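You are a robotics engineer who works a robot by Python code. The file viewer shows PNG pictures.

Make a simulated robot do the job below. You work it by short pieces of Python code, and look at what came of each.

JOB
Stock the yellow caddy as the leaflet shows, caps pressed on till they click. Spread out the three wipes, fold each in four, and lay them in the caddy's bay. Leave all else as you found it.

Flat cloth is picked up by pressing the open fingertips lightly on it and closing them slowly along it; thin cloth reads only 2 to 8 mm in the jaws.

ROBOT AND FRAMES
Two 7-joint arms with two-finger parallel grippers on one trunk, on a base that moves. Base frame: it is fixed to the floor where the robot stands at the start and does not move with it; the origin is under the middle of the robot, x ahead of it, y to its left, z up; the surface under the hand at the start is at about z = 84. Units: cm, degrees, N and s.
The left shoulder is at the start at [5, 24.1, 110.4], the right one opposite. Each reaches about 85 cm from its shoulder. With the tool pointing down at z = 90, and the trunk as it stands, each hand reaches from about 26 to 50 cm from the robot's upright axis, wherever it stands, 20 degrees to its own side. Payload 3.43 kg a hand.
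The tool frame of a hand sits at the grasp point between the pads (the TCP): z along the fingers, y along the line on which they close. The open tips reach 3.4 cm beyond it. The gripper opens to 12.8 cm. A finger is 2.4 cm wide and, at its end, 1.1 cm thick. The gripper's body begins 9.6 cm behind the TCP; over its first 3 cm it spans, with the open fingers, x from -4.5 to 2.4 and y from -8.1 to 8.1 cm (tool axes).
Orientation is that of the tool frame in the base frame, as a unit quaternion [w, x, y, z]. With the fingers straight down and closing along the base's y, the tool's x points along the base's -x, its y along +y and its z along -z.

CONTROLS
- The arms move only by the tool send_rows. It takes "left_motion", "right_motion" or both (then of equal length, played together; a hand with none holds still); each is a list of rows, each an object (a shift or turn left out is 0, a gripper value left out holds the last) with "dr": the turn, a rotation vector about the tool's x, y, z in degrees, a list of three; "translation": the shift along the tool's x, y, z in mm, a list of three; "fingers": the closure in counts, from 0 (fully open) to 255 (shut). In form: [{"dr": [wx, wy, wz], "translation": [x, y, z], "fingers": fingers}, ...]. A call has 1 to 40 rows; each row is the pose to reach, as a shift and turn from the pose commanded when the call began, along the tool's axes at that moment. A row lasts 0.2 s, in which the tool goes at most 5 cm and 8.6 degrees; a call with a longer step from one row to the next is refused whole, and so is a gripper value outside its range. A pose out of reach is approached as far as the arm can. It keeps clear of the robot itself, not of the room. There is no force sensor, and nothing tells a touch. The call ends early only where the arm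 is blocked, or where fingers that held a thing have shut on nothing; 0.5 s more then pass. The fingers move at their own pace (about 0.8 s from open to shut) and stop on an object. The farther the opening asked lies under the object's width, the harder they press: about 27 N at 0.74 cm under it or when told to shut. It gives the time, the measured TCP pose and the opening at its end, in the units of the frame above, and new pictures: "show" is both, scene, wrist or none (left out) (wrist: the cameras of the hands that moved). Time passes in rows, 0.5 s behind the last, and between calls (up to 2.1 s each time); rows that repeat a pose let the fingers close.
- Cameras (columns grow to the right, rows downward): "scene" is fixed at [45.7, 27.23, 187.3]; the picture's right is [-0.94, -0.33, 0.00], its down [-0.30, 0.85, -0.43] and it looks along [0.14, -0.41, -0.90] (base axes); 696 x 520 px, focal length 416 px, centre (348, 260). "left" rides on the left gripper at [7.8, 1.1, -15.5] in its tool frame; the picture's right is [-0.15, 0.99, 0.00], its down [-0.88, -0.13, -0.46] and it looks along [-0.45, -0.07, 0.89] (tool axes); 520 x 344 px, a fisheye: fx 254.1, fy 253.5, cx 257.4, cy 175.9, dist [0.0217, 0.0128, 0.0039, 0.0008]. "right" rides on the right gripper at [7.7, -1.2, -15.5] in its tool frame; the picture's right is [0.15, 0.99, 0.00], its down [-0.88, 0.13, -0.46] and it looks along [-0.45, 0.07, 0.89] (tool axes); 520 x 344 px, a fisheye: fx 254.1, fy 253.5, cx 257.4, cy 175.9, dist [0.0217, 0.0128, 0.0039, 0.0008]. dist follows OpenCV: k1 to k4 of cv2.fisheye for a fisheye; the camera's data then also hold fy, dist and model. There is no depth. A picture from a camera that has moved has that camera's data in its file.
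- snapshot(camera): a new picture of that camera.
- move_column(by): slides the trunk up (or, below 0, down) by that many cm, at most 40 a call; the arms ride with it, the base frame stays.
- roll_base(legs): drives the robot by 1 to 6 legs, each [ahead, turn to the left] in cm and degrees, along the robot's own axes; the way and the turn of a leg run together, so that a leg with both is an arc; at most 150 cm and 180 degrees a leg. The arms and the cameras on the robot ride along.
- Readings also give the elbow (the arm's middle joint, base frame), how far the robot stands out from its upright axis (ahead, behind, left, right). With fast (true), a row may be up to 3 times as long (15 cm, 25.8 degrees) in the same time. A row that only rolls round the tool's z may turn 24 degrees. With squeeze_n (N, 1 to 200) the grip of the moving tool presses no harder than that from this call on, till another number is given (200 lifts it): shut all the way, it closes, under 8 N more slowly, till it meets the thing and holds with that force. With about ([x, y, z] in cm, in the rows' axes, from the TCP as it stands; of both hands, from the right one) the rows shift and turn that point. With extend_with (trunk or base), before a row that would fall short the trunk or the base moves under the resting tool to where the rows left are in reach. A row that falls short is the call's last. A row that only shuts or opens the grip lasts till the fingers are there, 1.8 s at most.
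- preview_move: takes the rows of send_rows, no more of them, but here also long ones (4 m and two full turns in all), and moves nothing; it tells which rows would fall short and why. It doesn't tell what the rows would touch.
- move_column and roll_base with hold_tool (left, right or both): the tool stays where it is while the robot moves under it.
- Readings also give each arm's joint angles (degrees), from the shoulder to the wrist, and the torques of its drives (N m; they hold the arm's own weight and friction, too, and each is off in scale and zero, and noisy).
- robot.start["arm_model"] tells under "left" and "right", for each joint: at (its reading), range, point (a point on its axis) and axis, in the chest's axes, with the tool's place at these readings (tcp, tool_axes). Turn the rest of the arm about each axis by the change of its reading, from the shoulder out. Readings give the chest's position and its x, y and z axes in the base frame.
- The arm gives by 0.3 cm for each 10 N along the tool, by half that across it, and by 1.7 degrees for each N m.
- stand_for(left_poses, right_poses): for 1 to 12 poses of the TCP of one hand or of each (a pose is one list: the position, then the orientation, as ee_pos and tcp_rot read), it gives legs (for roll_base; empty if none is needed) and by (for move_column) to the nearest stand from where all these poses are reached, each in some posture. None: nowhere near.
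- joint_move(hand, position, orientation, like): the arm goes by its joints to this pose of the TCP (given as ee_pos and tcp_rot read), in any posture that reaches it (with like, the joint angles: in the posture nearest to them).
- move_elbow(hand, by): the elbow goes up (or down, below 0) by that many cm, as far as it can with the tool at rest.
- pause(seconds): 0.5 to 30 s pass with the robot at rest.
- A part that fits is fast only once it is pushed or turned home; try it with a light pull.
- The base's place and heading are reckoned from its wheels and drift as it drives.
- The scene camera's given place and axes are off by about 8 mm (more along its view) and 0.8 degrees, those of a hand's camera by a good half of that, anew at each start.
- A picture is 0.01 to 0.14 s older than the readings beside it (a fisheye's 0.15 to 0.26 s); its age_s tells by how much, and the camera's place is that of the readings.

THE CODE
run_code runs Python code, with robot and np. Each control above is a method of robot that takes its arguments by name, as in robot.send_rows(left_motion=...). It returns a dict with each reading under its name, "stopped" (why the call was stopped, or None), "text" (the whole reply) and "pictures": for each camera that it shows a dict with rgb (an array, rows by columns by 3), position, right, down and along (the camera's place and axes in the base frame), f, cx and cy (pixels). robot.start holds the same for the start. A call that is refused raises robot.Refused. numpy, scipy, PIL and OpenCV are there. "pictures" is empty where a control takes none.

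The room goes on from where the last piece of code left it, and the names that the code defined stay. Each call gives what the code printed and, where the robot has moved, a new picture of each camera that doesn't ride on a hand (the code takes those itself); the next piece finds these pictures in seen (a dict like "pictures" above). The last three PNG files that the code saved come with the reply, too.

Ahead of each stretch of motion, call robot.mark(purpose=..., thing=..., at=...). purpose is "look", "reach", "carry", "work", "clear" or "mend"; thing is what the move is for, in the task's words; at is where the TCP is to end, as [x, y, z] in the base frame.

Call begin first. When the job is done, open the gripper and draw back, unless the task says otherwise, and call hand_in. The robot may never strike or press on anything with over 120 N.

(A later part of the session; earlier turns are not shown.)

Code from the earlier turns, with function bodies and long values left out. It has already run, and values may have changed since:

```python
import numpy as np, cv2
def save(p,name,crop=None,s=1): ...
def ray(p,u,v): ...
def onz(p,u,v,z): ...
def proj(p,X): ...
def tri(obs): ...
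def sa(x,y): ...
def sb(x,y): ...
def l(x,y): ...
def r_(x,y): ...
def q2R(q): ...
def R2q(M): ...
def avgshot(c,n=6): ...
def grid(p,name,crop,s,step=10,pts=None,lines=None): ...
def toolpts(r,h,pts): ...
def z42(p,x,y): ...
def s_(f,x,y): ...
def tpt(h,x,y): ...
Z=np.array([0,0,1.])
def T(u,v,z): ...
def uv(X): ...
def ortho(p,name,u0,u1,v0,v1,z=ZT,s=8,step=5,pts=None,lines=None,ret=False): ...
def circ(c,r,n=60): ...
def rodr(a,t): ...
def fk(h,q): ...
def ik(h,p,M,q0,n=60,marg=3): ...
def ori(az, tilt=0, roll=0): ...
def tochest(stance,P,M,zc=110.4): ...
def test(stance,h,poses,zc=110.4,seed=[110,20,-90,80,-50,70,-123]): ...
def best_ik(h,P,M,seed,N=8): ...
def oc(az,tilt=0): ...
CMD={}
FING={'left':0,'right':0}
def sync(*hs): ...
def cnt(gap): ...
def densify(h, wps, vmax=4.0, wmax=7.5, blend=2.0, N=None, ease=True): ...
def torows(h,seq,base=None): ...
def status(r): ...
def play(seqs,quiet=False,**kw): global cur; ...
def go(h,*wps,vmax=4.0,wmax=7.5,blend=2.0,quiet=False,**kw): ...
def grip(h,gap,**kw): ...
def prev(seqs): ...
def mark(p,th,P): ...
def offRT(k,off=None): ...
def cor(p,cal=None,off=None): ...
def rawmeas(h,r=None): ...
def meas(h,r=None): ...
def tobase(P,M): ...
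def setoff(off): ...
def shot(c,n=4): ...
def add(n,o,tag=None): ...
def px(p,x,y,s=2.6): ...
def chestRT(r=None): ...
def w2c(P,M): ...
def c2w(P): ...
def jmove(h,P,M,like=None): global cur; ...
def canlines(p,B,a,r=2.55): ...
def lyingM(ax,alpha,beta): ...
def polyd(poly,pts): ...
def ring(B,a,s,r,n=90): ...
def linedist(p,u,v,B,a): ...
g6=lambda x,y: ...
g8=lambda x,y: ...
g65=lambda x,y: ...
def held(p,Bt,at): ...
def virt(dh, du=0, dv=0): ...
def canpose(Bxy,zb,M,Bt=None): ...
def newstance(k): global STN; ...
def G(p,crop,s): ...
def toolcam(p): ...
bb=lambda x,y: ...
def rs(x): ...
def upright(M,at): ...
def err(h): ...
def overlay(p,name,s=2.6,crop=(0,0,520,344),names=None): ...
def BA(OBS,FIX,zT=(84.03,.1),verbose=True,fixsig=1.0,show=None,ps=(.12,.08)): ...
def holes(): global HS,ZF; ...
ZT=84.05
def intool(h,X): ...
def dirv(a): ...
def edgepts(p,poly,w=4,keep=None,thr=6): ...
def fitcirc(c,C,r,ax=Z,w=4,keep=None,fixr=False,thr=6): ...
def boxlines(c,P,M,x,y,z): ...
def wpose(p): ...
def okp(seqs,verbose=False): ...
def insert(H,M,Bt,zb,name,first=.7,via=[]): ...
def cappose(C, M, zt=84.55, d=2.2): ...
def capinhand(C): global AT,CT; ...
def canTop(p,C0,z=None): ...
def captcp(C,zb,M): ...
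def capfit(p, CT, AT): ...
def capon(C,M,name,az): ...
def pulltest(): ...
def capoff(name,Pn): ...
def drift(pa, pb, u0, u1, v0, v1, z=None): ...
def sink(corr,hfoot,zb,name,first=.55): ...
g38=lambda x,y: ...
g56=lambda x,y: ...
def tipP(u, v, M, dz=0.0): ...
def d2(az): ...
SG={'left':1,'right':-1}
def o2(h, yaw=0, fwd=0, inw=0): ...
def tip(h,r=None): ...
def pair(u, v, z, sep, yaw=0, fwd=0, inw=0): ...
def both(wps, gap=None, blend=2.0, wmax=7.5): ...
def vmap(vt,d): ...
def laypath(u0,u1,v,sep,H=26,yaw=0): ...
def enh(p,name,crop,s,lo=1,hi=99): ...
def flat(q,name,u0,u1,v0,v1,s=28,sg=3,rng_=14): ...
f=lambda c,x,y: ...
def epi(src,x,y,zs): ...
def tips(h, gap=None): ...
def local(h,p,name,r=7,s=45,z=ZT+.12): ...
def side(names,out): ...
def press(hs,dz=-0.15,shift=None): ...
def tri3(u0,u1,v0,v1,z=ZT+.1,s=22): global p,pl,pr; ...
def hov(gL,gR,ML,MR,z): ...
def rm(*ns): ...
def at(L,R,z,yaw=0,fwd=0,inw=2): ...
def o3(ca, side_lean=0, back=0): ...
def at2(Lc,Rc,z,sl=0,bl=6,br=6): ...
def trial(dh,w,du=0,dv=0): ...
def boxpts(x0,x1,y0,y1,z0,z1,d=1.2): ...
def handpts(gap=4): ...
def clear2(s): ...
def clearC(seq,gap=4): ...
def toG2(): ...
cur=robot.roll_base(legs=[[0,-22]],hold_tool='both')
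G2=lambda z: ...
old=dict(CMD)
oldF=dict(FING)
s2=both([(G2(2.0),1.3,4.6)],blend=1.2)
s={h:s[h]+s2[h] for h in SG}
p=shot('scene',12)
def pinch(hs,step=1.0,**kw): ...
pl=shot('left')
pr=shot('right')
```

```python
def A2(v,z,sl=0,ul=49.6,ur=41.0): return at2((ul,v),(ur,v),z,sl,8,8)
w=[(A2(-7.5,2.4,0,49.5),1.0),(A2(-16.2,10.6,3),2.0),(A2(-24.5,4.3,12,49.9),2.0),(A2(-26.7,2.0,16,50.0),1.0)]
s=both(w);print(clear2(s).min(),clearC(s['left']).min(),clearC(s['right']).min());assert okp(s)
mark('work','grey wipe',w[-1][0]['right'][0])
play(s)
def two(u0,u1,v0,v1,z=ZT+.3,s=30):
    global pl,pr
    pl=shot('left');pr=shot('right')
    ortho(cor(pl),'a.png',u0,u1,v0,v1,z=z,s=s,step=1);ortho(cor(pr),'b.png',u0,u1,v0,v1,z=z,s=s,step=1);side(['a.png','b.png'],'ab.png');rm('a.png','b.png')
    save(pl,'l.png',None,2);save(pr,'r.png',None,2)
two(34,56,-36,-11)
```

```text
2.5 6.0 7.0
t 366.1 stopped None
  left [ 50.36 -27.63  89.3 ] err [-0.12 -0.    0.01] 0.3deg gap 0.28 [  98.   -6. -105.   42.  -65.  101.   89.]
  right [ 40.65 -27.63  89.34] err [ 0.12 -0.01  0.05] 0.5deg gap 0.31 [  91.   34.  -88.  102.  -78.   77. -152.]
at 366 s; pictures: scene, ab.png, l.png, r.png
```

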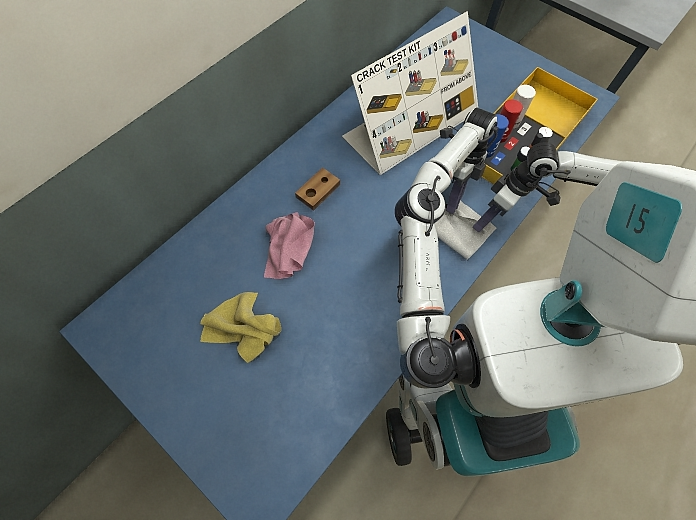

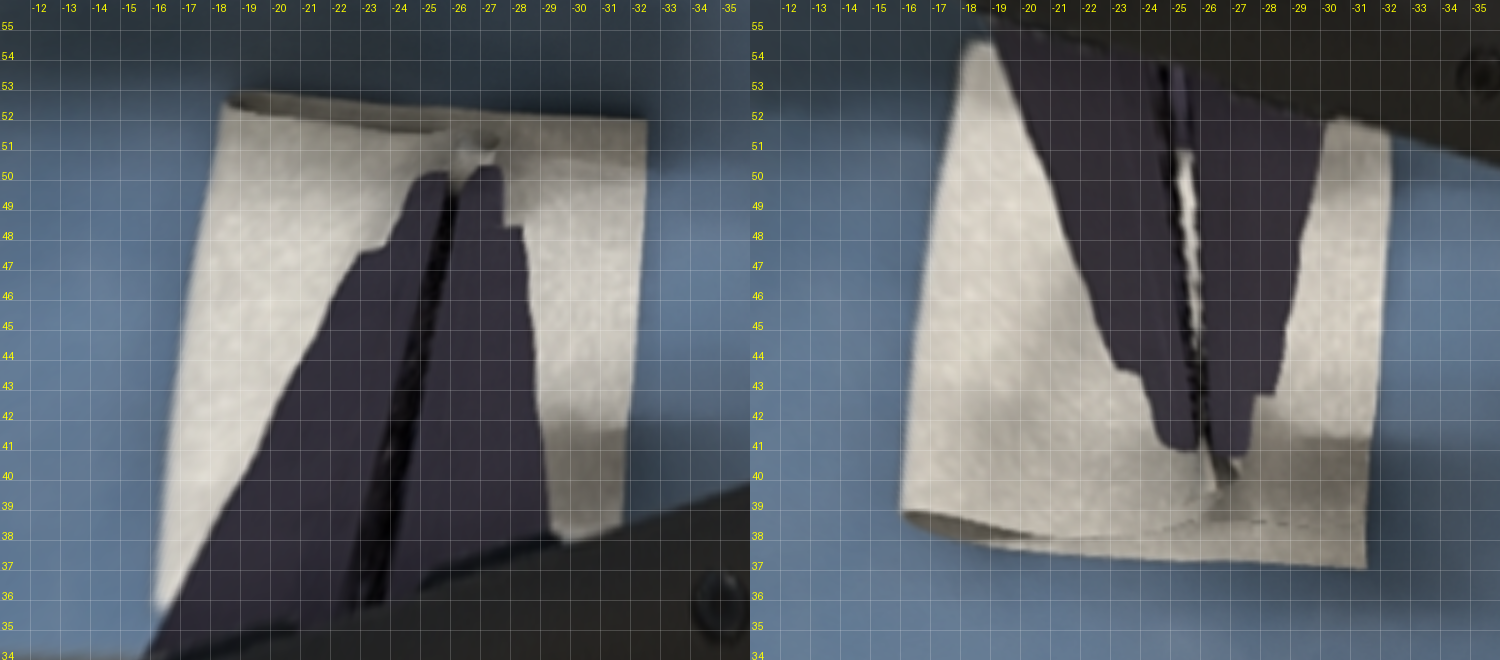

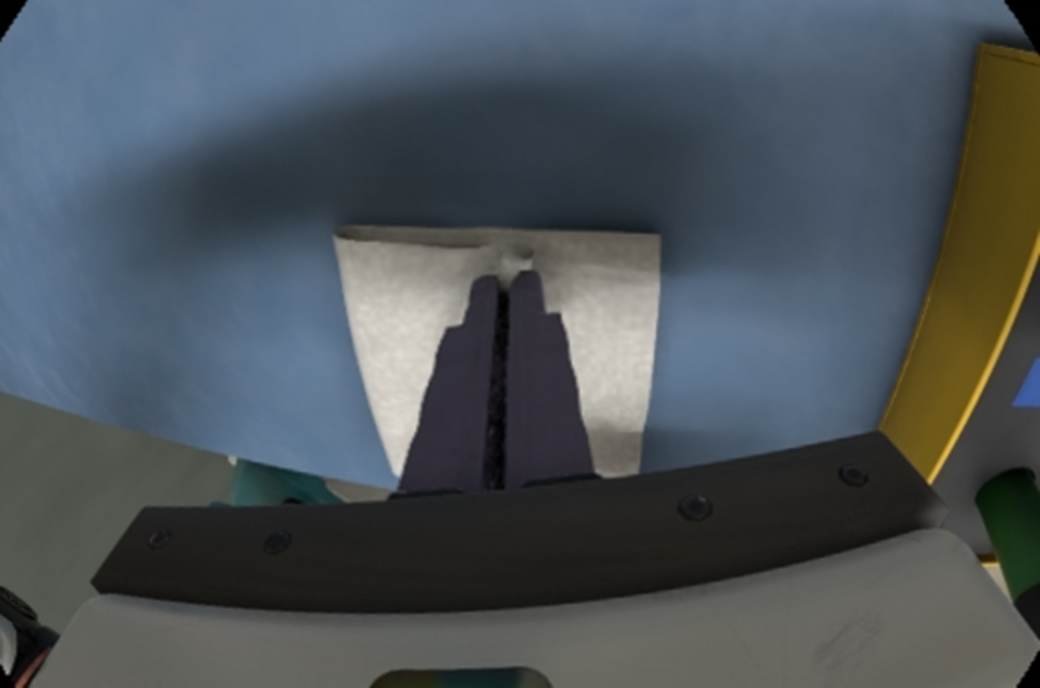

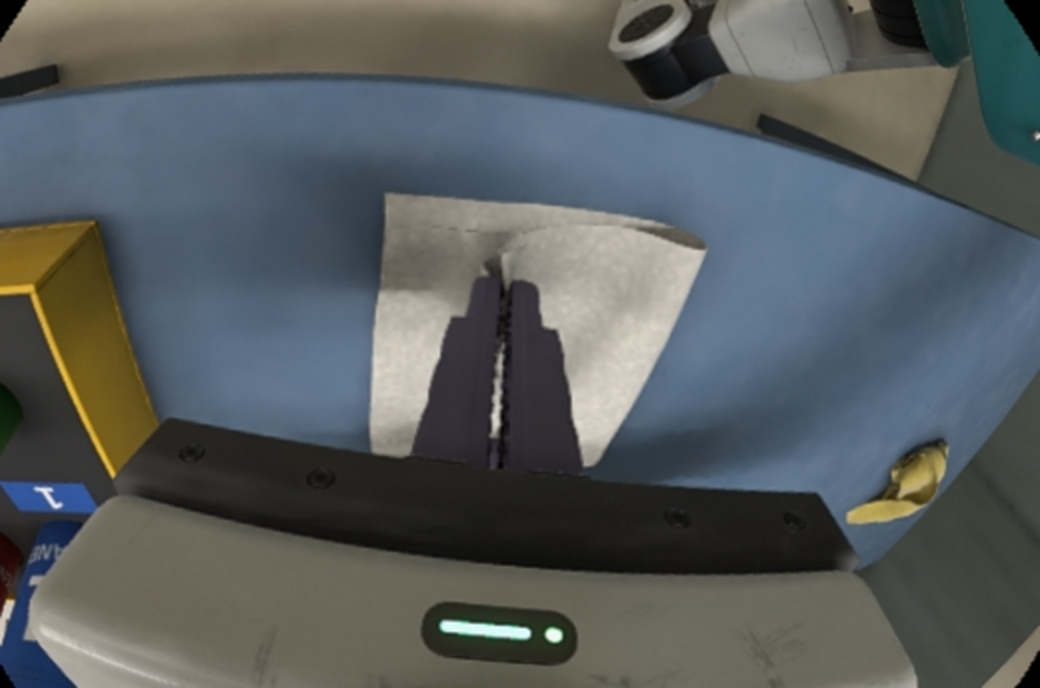

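```python
def B2(dv,z,sl): return at2((49.9,-28.5+dv),(40.7,-27.9+dv),z,sl,8,8)
s1=both([(B2(0,1.6,14),0.6)],blend=1.2)
w2=[(B2(-2.3,1.15,5),0.9),(B2(-4.3,1.3,1),0.9),(B2(-3.5,6,0),1.8)]
assert okp(both([(B2(0,1.6,14),0.6)]+w2))
play(s1)
grip(['left','right'],2.2,quiet=True)
s2=both(w2,blend=1.3);print(clearC(s2['left'],2.2).min(),clearC(s2['right'],2.2).min())
mark('clear','grey wipe',w2[-1][0]['right'][0])
play(s2)
two(34,56,-36,-11)
```

```text
t 367.5 stopped None
  left [ 50.14 -29.3   88.86] err [-0.23  0.01 -0.06] 0.4deg gap 0.28 [  97.   -9. -105.   38.  -66.  100.   87.]
  right [ 40.39 -28.74  88.94] err [ 0.17 -0.02  0.02] 0.5deg gap 0.31 [  91.   35.  -89.  103.  -80.   77. -152.]
4.5 5.6
t 370.3 stopped None
  left [ 50.44 -32.    93.43] err [0.06 0.   0.01] 0.2deg gap 2.18 [ 102.   -1. -100.   51.  -66.   90.   91.]
  right [ 40.24 -31.43  93.43] err [ 0.02 -0.03  0.01] 0.1deg gap 2.21 [ 101.   32.  -91.  104.  -84.   86. -147.]
at 370 s; pictures: scene, ab.png, l.png, r.png
```

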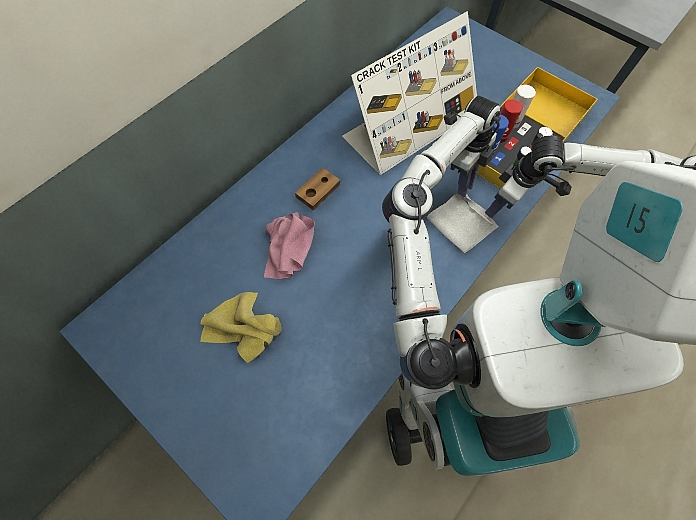

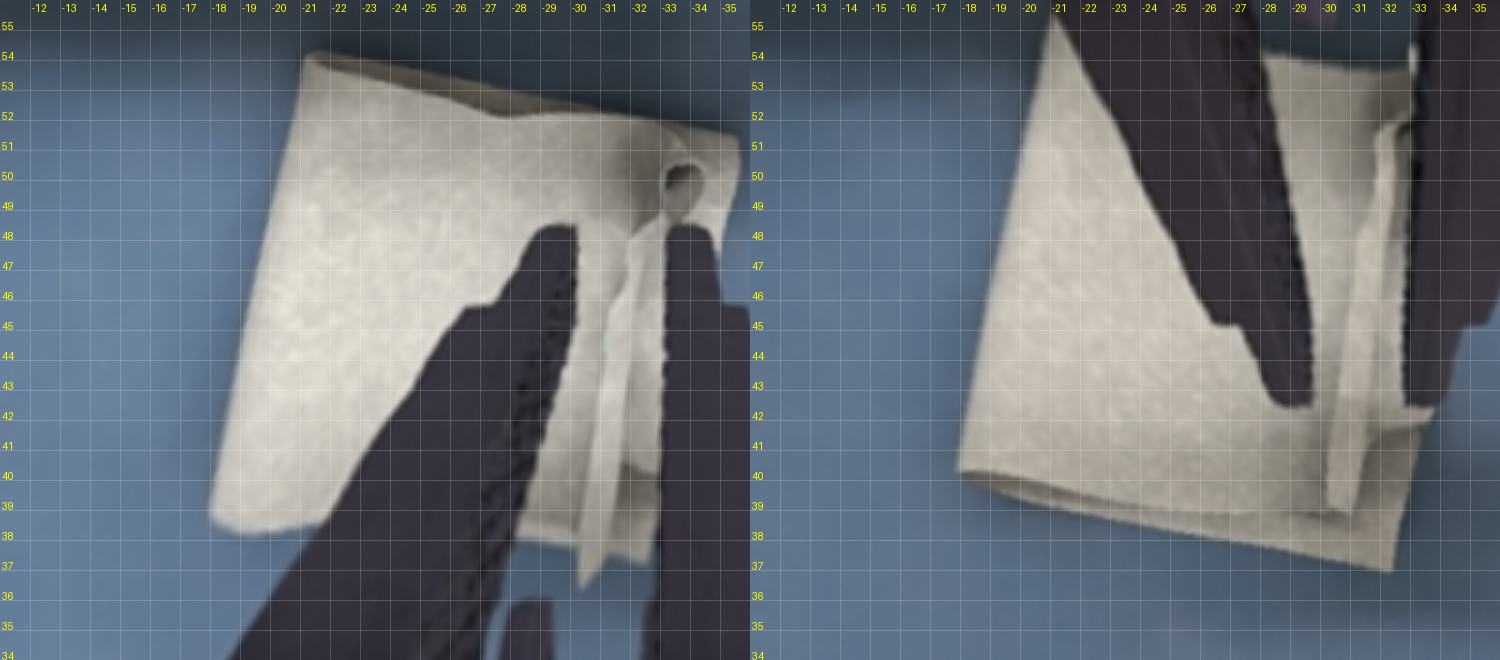

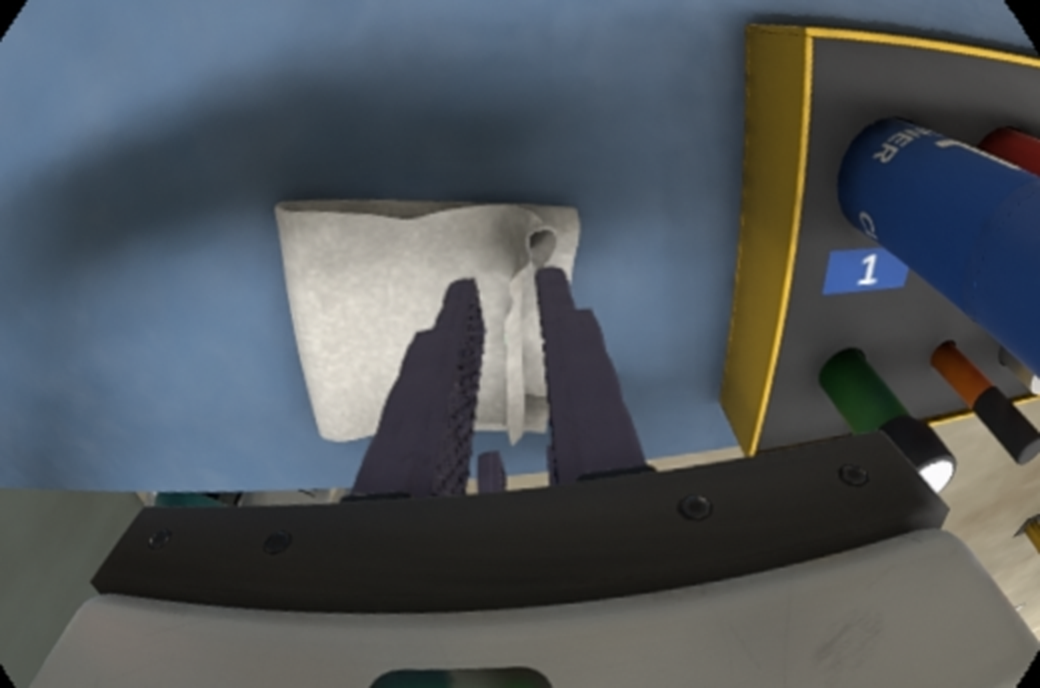

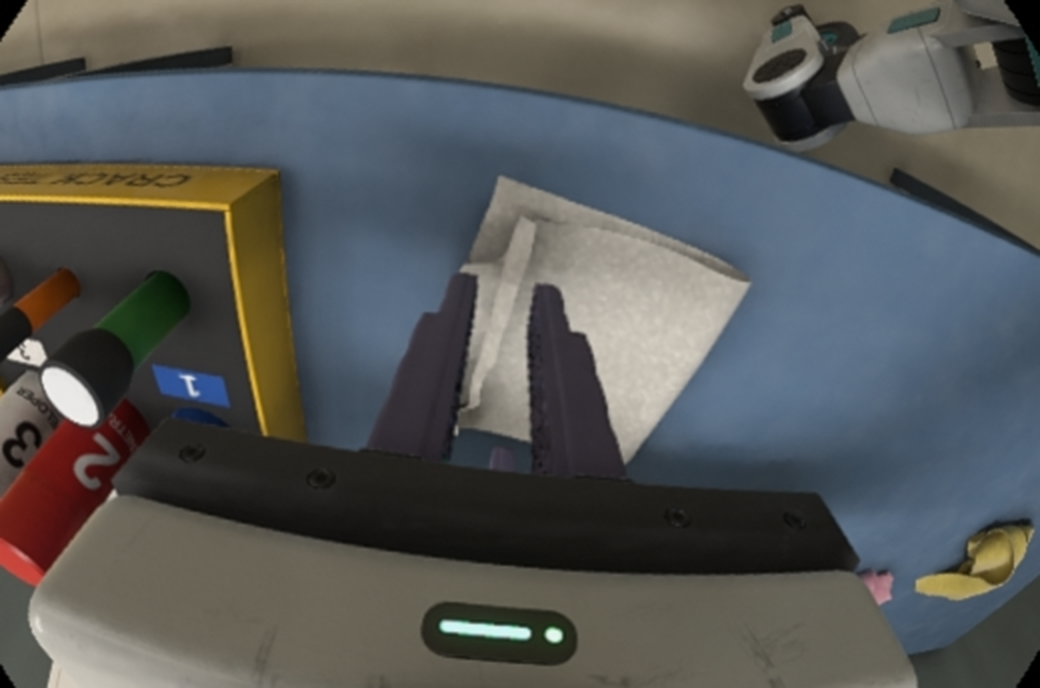

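```python
MLf=o3(-10,0,6);MRf=o3(180,0,10)
Lp=lambda u,v,z:(tipP(u,v,MLf,z),MLf)
Rp=lambda u,v,z:(tipP(u,v,MRf,z),MRf)
sl=densify('left',[(*Lp(51,-28.3,4),0,1.2),(*Lp(51,-28.6,1.9),0,0.8)],blend=1.2)
sr=densify('right',[(*Rp(42,-25.5,3),2.2,1.5),(*Rp(42,-25.5,0.15),2.2,0.7)],blend=1.2)
s={'left':sl,'right':sr};print(clear2(s).min());assert okp(s)
mark('work','grey wipe',sl[-1][0])
play(s)
w=[(*Lp(50.7,-31.5,1.5),0,0.7),(*Lp(50.3,-33.6,0.55),0,0.6),(*Lp(50.2,-34.4,0.3),0,0.5),(*Lp(50.2,-34.4,4.5),0,1.5)]
sl=densify('left',w,blend=1.0);print(clearC(sl,0).min());assert okp({'left':sl})
play({'left':sl})
two(34,56,-38,-13)
```

```text
2.7
t 372.5 stopped None
  left [ 51.37 -28.65  89.51] err [0.02 0.01 0.05] 0.3deg gap 0.0 [ 100.    7. -102.   64.  -70.   85.   85.]
  right [ 41.41 -25.44  87.88] err [-0.    0.06  0.12] 0.2deg gap 2.21 [  96.   25.  -94.  109.  -93.   79. -136.]
2.3
t 375.8 stopped None
  left [ 50.52 -34.46  92.11] err [-0.03 -0.    0.05] 0.3deg gap 0.0 [ 100.   -9. -100.   38.  -69.   92.   77.]
  right [ 41.41 -25.44  87.88] err [-0.    0.06  0.12] 0.2deg gap 2.21 [  96.   25.  -94.  109.  -93.   79. -136.]
at 376 s; pictures: scene, ab.png, l.png, r.png
```

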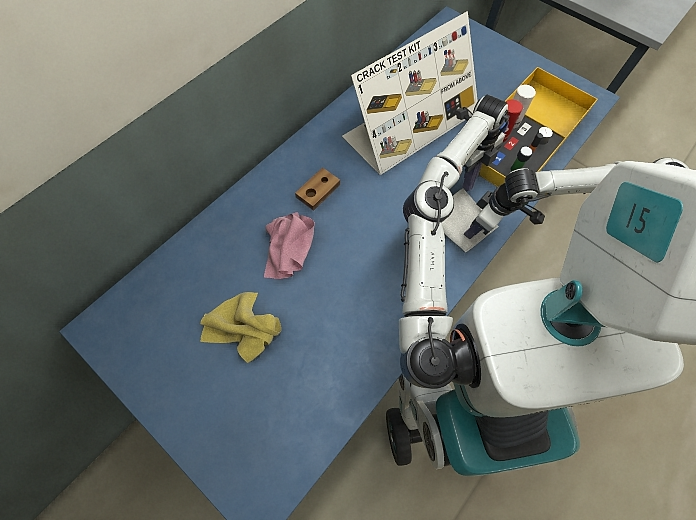

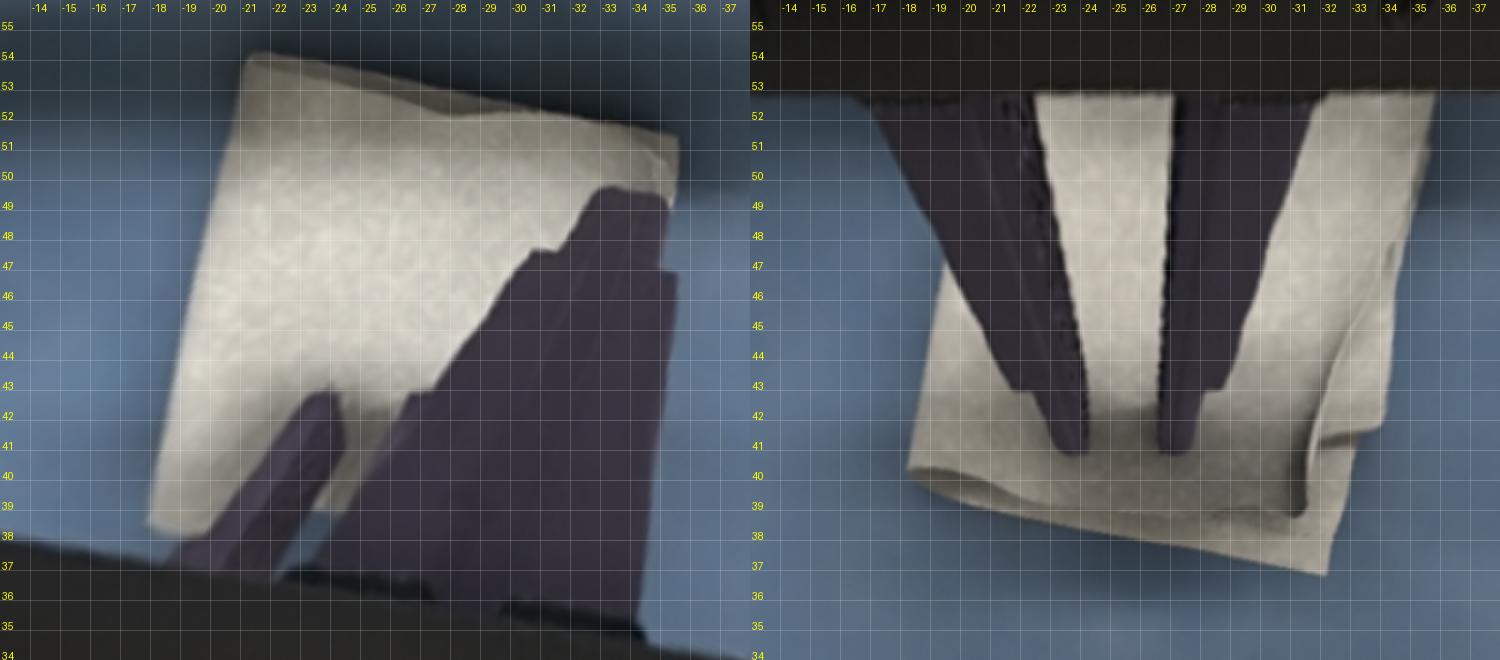

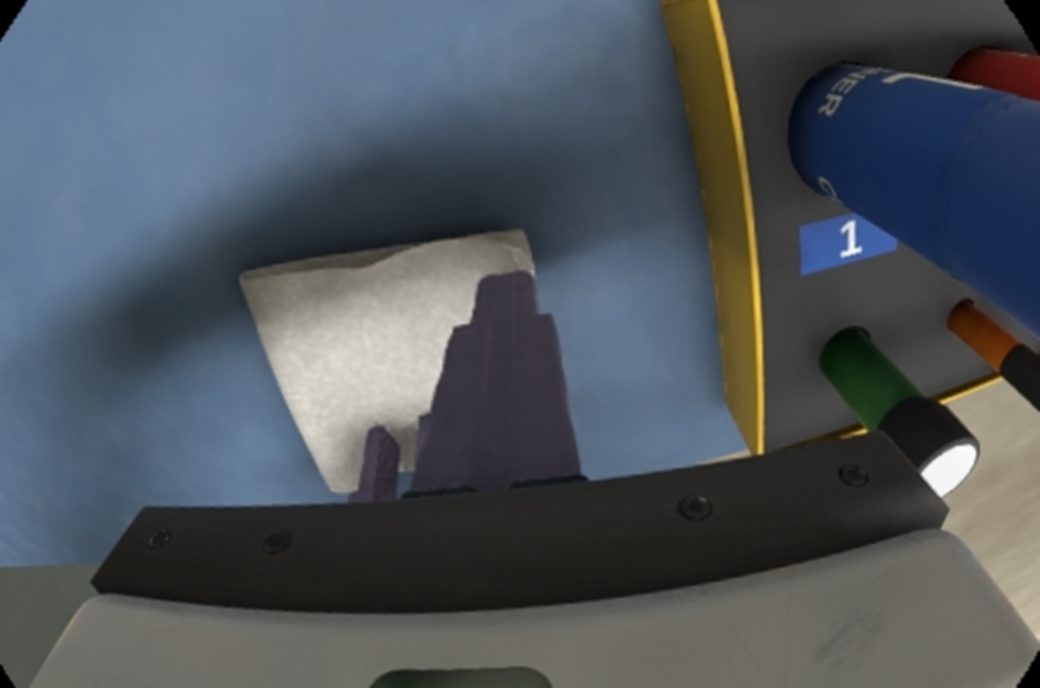

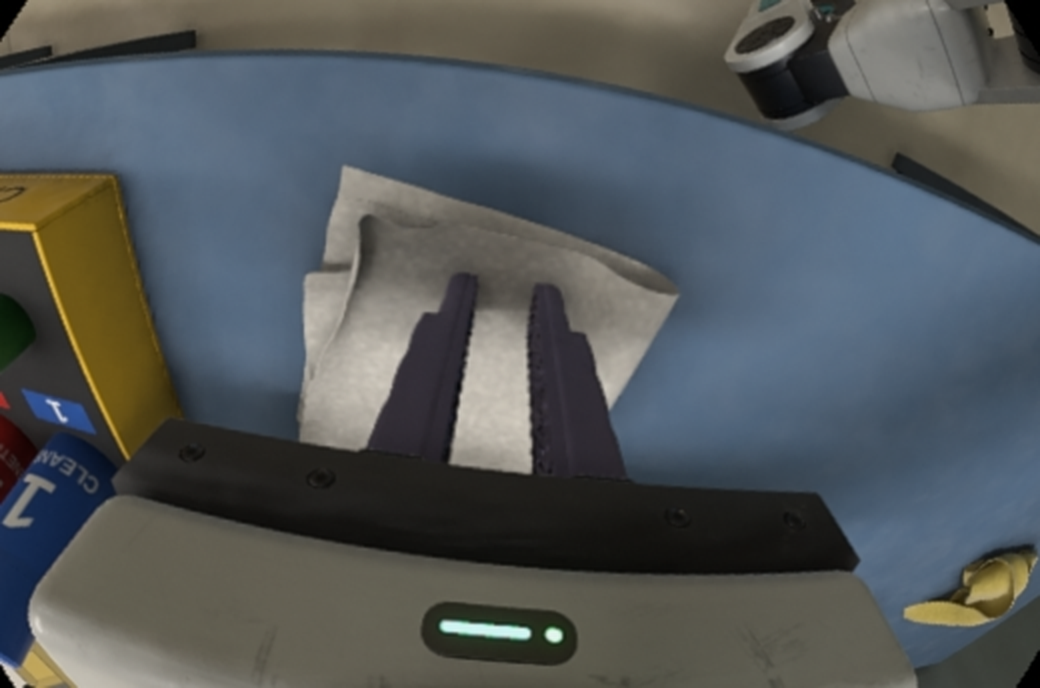

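```python
sp=np.array([46.9,-19.9]);gS=sp+1.3*d2(-102);MS=o3(168,0,0)
wl=[(T(55,-26,97),o3(-20,0,6),0,3.0),(T(59,-12,101),oc(-45,3),3,3.5),(T(55,6,103),oc(-80,8),4.2,3.5)]
sl=densify('left',wl)
P,M=CMD['right']
sr=densify('right',[(P+Z*3.5,M,2.2,1.2)],blend=1);old=CMD['right']
CMD['right']=sr[-1][:2];sr2=densify('right',[(tipP(*gS,MS,4.5),MS,4.6,1.6),(tipP(*gS,MS,2.6),MS,4.6,1.0)],blend=1.5);CMD['right']=old
sr=[(P,M,FING['right'])]*5+sr+sr2
s={'left':sl,'right':sr};print(len(sl),len(sr),clear2(s));assert okp(s) and clear2(s).min()>2.5
mark('reach','grey wipe',tipP(*gS,MS))
play(s)
pr=shot('right');local('right',pr,'a.png',r=11,s=36,z=ZT+1);save(pr,'r.png',None,2)
p=shot('scene',6);ortho(cor(p),'o.png',33,58,-39,-14,z=ZT+.5,s=32,step=1)
```

```text
15 17 [ 3.8  4.5  5.   5.6  5.7  4.9  5.7  6.5  7.8  9.1  8.8 10.9 12.4 12.7 13.1 13.3 13.4]
t 379.5 stopped None
  left [ 55.02   6.02 102.99] err [ 0.02  0.02 -0.01] 0.2deg gap 4.2 [118.  76. -85. 128. -66. 103.  16.]
  right [ 46.63 -21.18  90.03] err [-0.   -0.   -0.02] 0.2deg gap 4.51 [  97.    6.  -93.   86.  -83.   89. -129.]
at 380 s; pictures: scene, a.png, r.png, o.png
```

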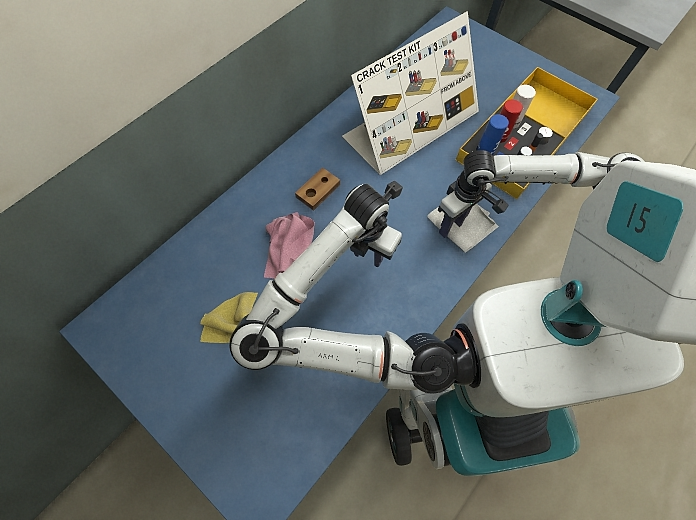

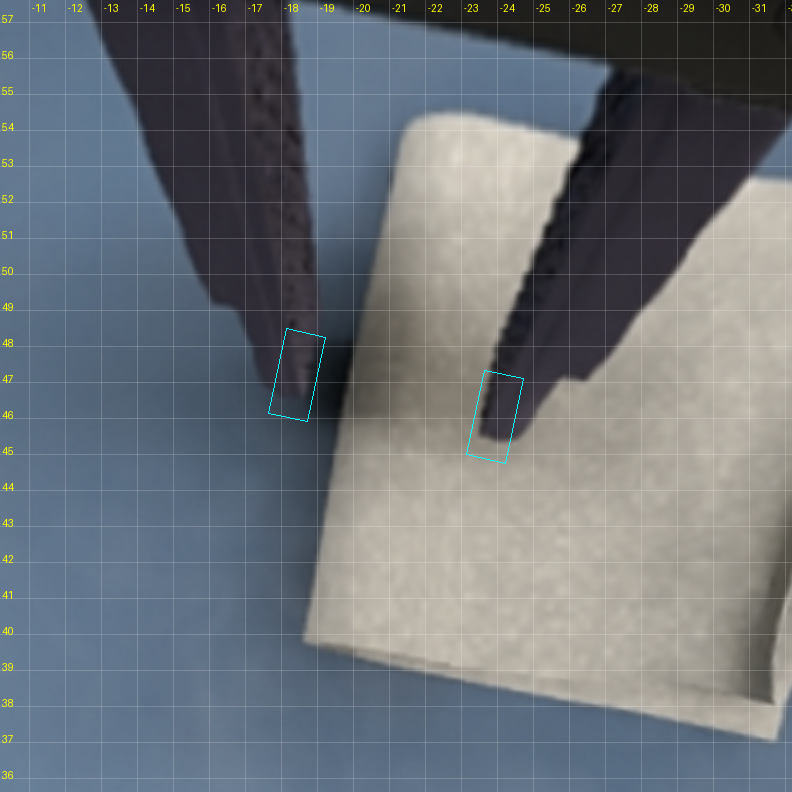

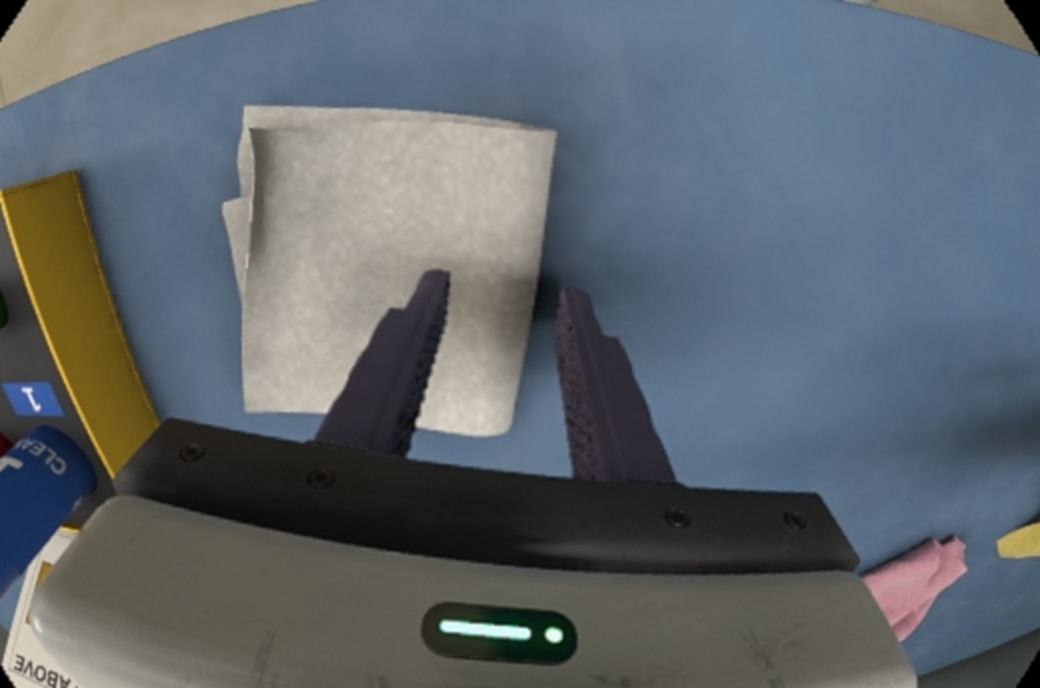

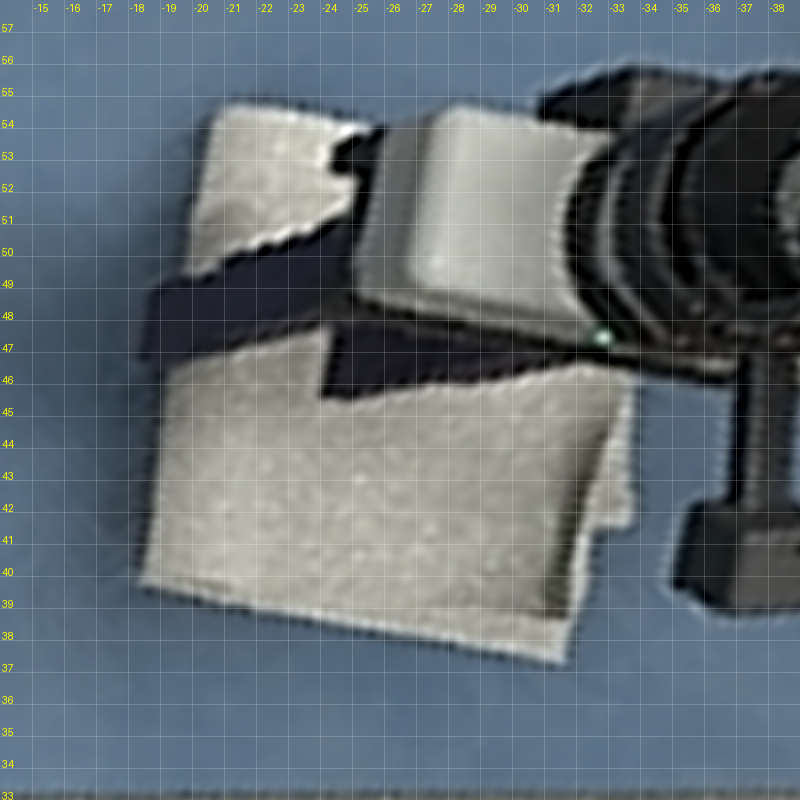

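```python
press('right',-0.05,shift={'right':(0.2,0.3)})
pinch('right',step=1.2)
pr=shot('right');save(pr,'r.png',None,2)
p=shot('scene',6);ortho(cor(p),'o.png',33,58,-39,-14,z=ZT+.5,s=32,step=1)
```

```text
t 380.9 stopped None
  left [ 54.99   6.01 103.01] err [-0.01  0.01  0.01] 0.2deg gap 4.2 [118.  76. -85. 128. -66. 103.  16.]
  right [ 46.83 -20.89  87.64] err [ 0.   -0.02  0.24] 0.1deg gap 4.51 [  95.    6.  -94.   85.  -85.   86. -129.]
t 383.1 stopped None
  left [ 55.01   6.02 103.  ] err [0.01 0.02 0.  ] 0.2deg gap 4.2 [118.  76. -85. 128. -66. 103.  16.]
  right [ 46.9  -20.88  87.65] err [ 0.07 -0.01  0.25] 0.2deg gap 1.15 [  95.    6.  -94.   85.  -85.   86. -129.]
at 383 s; pictures: scene, r.png, o.png
```

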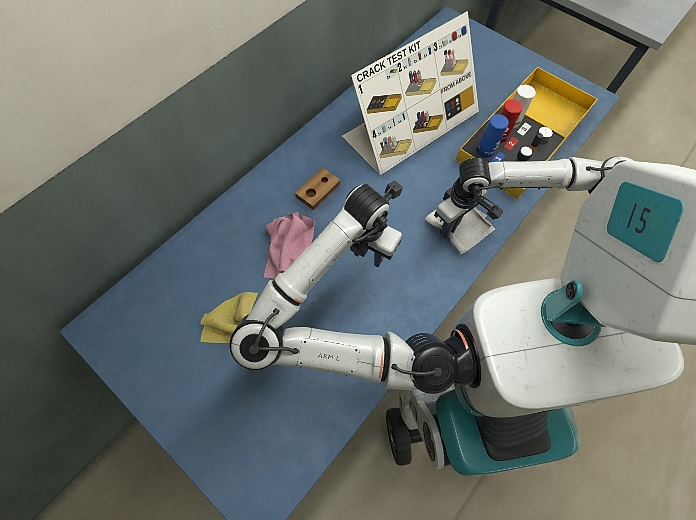

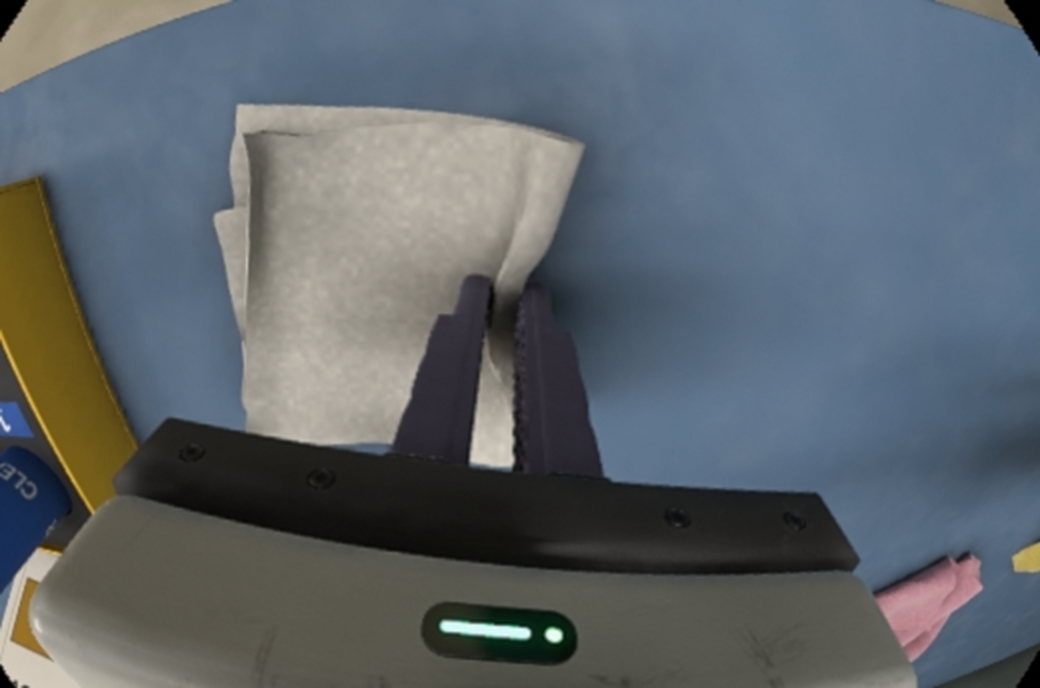

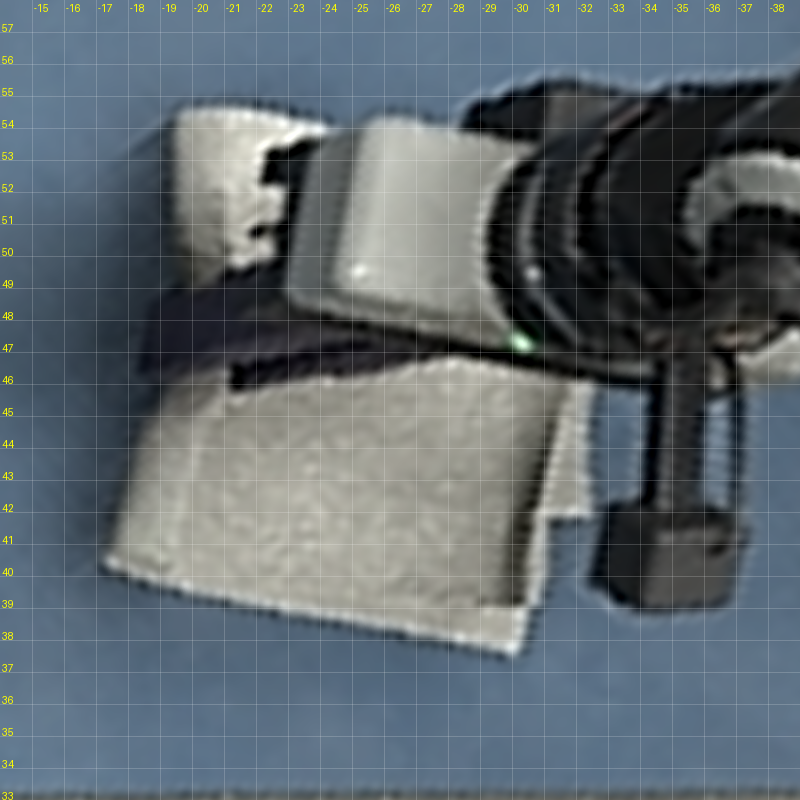

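```python
def tp(u,v,z,M): return (T(u,v,ZT+z)-3.4*M[:,2],M)
def ob(ca,t,az=None):
    # camera azimuth ca, fingers leaning t toward azimuth az
    az=ca if az is None else az
    return rodr(dirv(az+90),np.radians(-t))@oc(ca,0)
w=[(*tp(46.6,-22,2.5,MS),None,1.0),(*tp(45.3,-28,12,MS),None,2.0),(*tp(44,-29,19,o3(160,0,0)),None,2.0)]
assert okp({'right':densify('right',w)})
mark('carry','grey wipe',T(44,-78.5,89))
go('right',*w)
pr=shot('right',2);save(pr,'r.png',None,2);p=shot('scene',2);save(p,'s.png',(400,110,560,270),6)
VB=-78.5
def baypath(VB=-78.5): return [(*tp(38,-36,20,ob(60,5,-20)),None,3),(*tp(35,-48,20,ob(-45,12)),None,3.5),(*tp(35,-66,20,ob(-88,18)),None,3.5),(*tp(42,VB,19.5,ob(-90,27)),None,3),(*tp(55,VB,17,ob(-90,38,-65)),None,2.5)]
def baylay(VB=-78.5,z0=0): return [(*tp(55.5,VB,12.5+z0,ob(-90,36,-68)),None,1.5),(*tp(53.5,VB,9.5+z0,ob(-90,32,-72)),None,1.5),(*tp(46,VB,3.2+z0,ob(-90,22,-85)),None,1.5),(*tp(43.7,VB,1.7+z0,ob(-90,18)),None,1.0)]
for dh in(36,44,50):
    vt=virt(dh);ww=[(*vt(*CMD['right']),None,4)]+[(*vt(a,b),c,d) for a,b,c,d in baypath()+baylay()]
    print(dh,okp({'right':densify('right',ww,wmax=8.4)}))
print(clearC(densify('right',baypath()+baylay()),1))
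```

```text
t 386.3 stopped None
  left [ 55.02   6.01 102.97] err [ 0.02  0.01 -0.03] 0.3deg gap 4.2 [119.  76. -85. 128. -66. 104.  16.]
  right [ 43.96 -29.01 106.45] err [-0.04 -0.01  0.  ] 0.2deg gap 1.12 [ 114.   14.  -87.   77.  -69.  103. -135.]
   63 right hand would fall short: row 11, 12, 13, 14, 15, 16, 17, 18, 19, 20, 21, 22, 23, 24, 25, 26, 27, 28, 29, 30, 31, 32 (row 11: joint 1, 6 at its end (1 is at the should
36 False
   64 right hand would fall short: row 7, 8, 9, 10, 11, 12, 13, 14, 15, 16, 17, 18, 19, 20, 21, 22, 23, 24, 25, 26, 27, 28, 29, 30, 31, 32 (row 7: joint 1, 6 at its end (1 is a
44 False
   65 right hand would fall short: row 6, 7, 8, 9, 10, 11, 12, 13, 14, 15, 16, 17, 18, 19, 20, 21, 22, 23, 24, 25, 26, 27, 28, 29, 30, 31, 32, 33 (row 6: joint 1, 6 at its end 
50 False
[15.6 15.1 14.7 14.3 14.  13.7 13.5 13.4 13.1 12.6 12.1 11.7 11.4 11.1 10.7 10.3 10.   9.7  9.2  8.8  8.5  8.4  8.4  8.4  8.4  8.2  8.1  8.1  8.4
  9.2  9.1  9.4 10.4 12.  12.6 12.9 13.1 13.3 13.  12.2 11.1 10.2  9.6  8.3  6.9  5.6  4.5  3.7  3.   2.6  2.4  2.3  2.2  2.   1.9  2.1  2.5  2.2
  2. ]
at 387 s; pictures: scene, r.png, s.png
```

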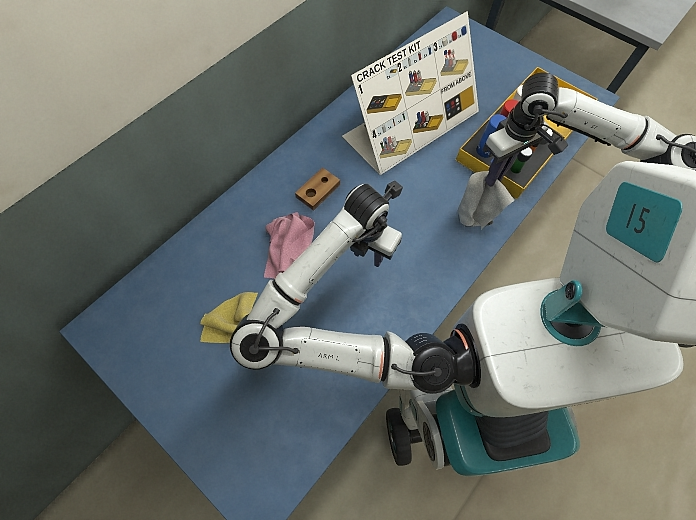

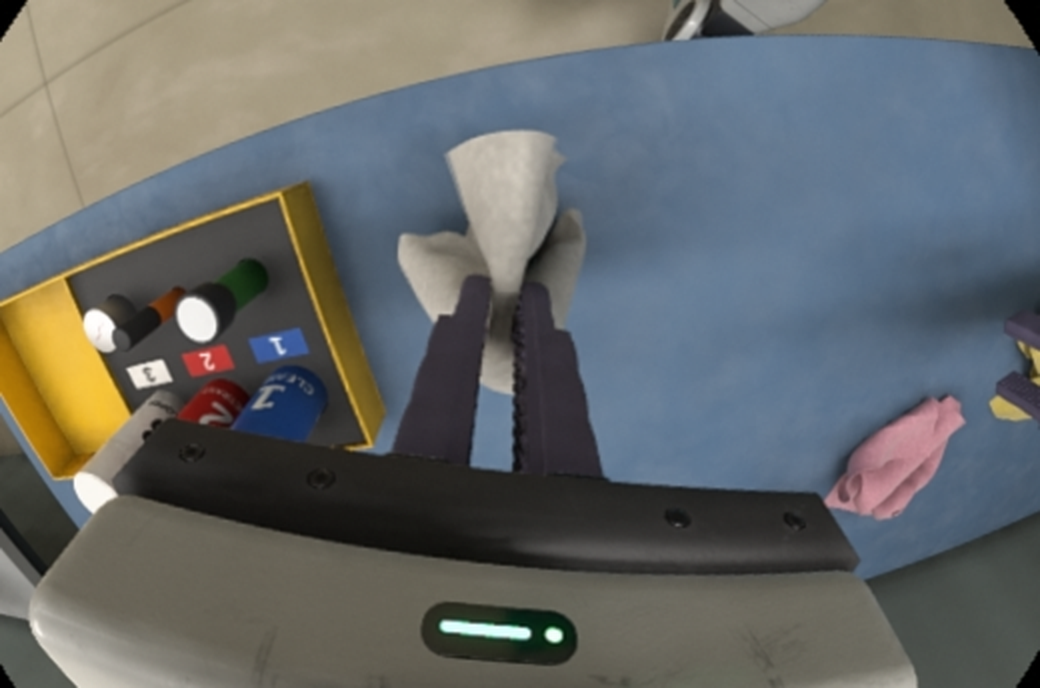

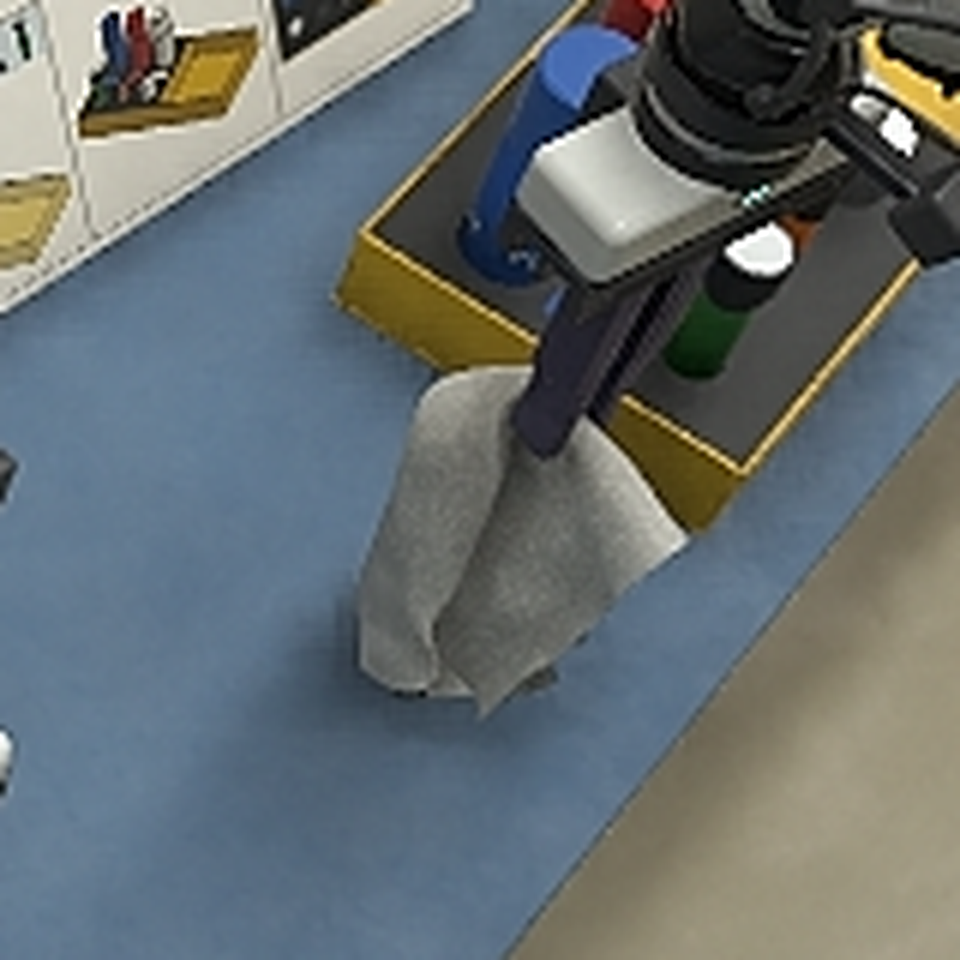

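```python
M1=o3(180,0,0)
w=[(*tp(45,-31,15,M1),None,1.5),(*tp(45.3,-27,10.5,M1),None,1.5),(*tp(45.8,-19,3.5,M1),None,1.5),(*tp(46,-15.5,1.2,M1),None,1.0)]
assert okp({'right':densify('right',w)})
mark('mend','grey wipe',w[-1][0])
go('right',*w)
pr=shot('right');save(pr,'r.png',None,2)
p=shot('scene',6);ortho(cor(p),'o.png',33,58,-33,-8,z=ZT+.5,s=32,step=1);pl=shot('left');save(pl,'l.png',None,2)
```

```text
t 392.6 stopped None
  left [ 55.03   6.   102.98] err [ 0.03  0.   -0.02] 0.2deg gap 4.2 [118.  76. -85. 128. -66. 103.  16.]
  right [ 45.98 -15.52  88.65] err [-0.02 -0.02  0.  ] 0.2deg gap 1.12 [  98.    0.  -95.   88.  -82.   86. -133.]
at 393 s; pictures: scene, r.png, o.png, l.png
```

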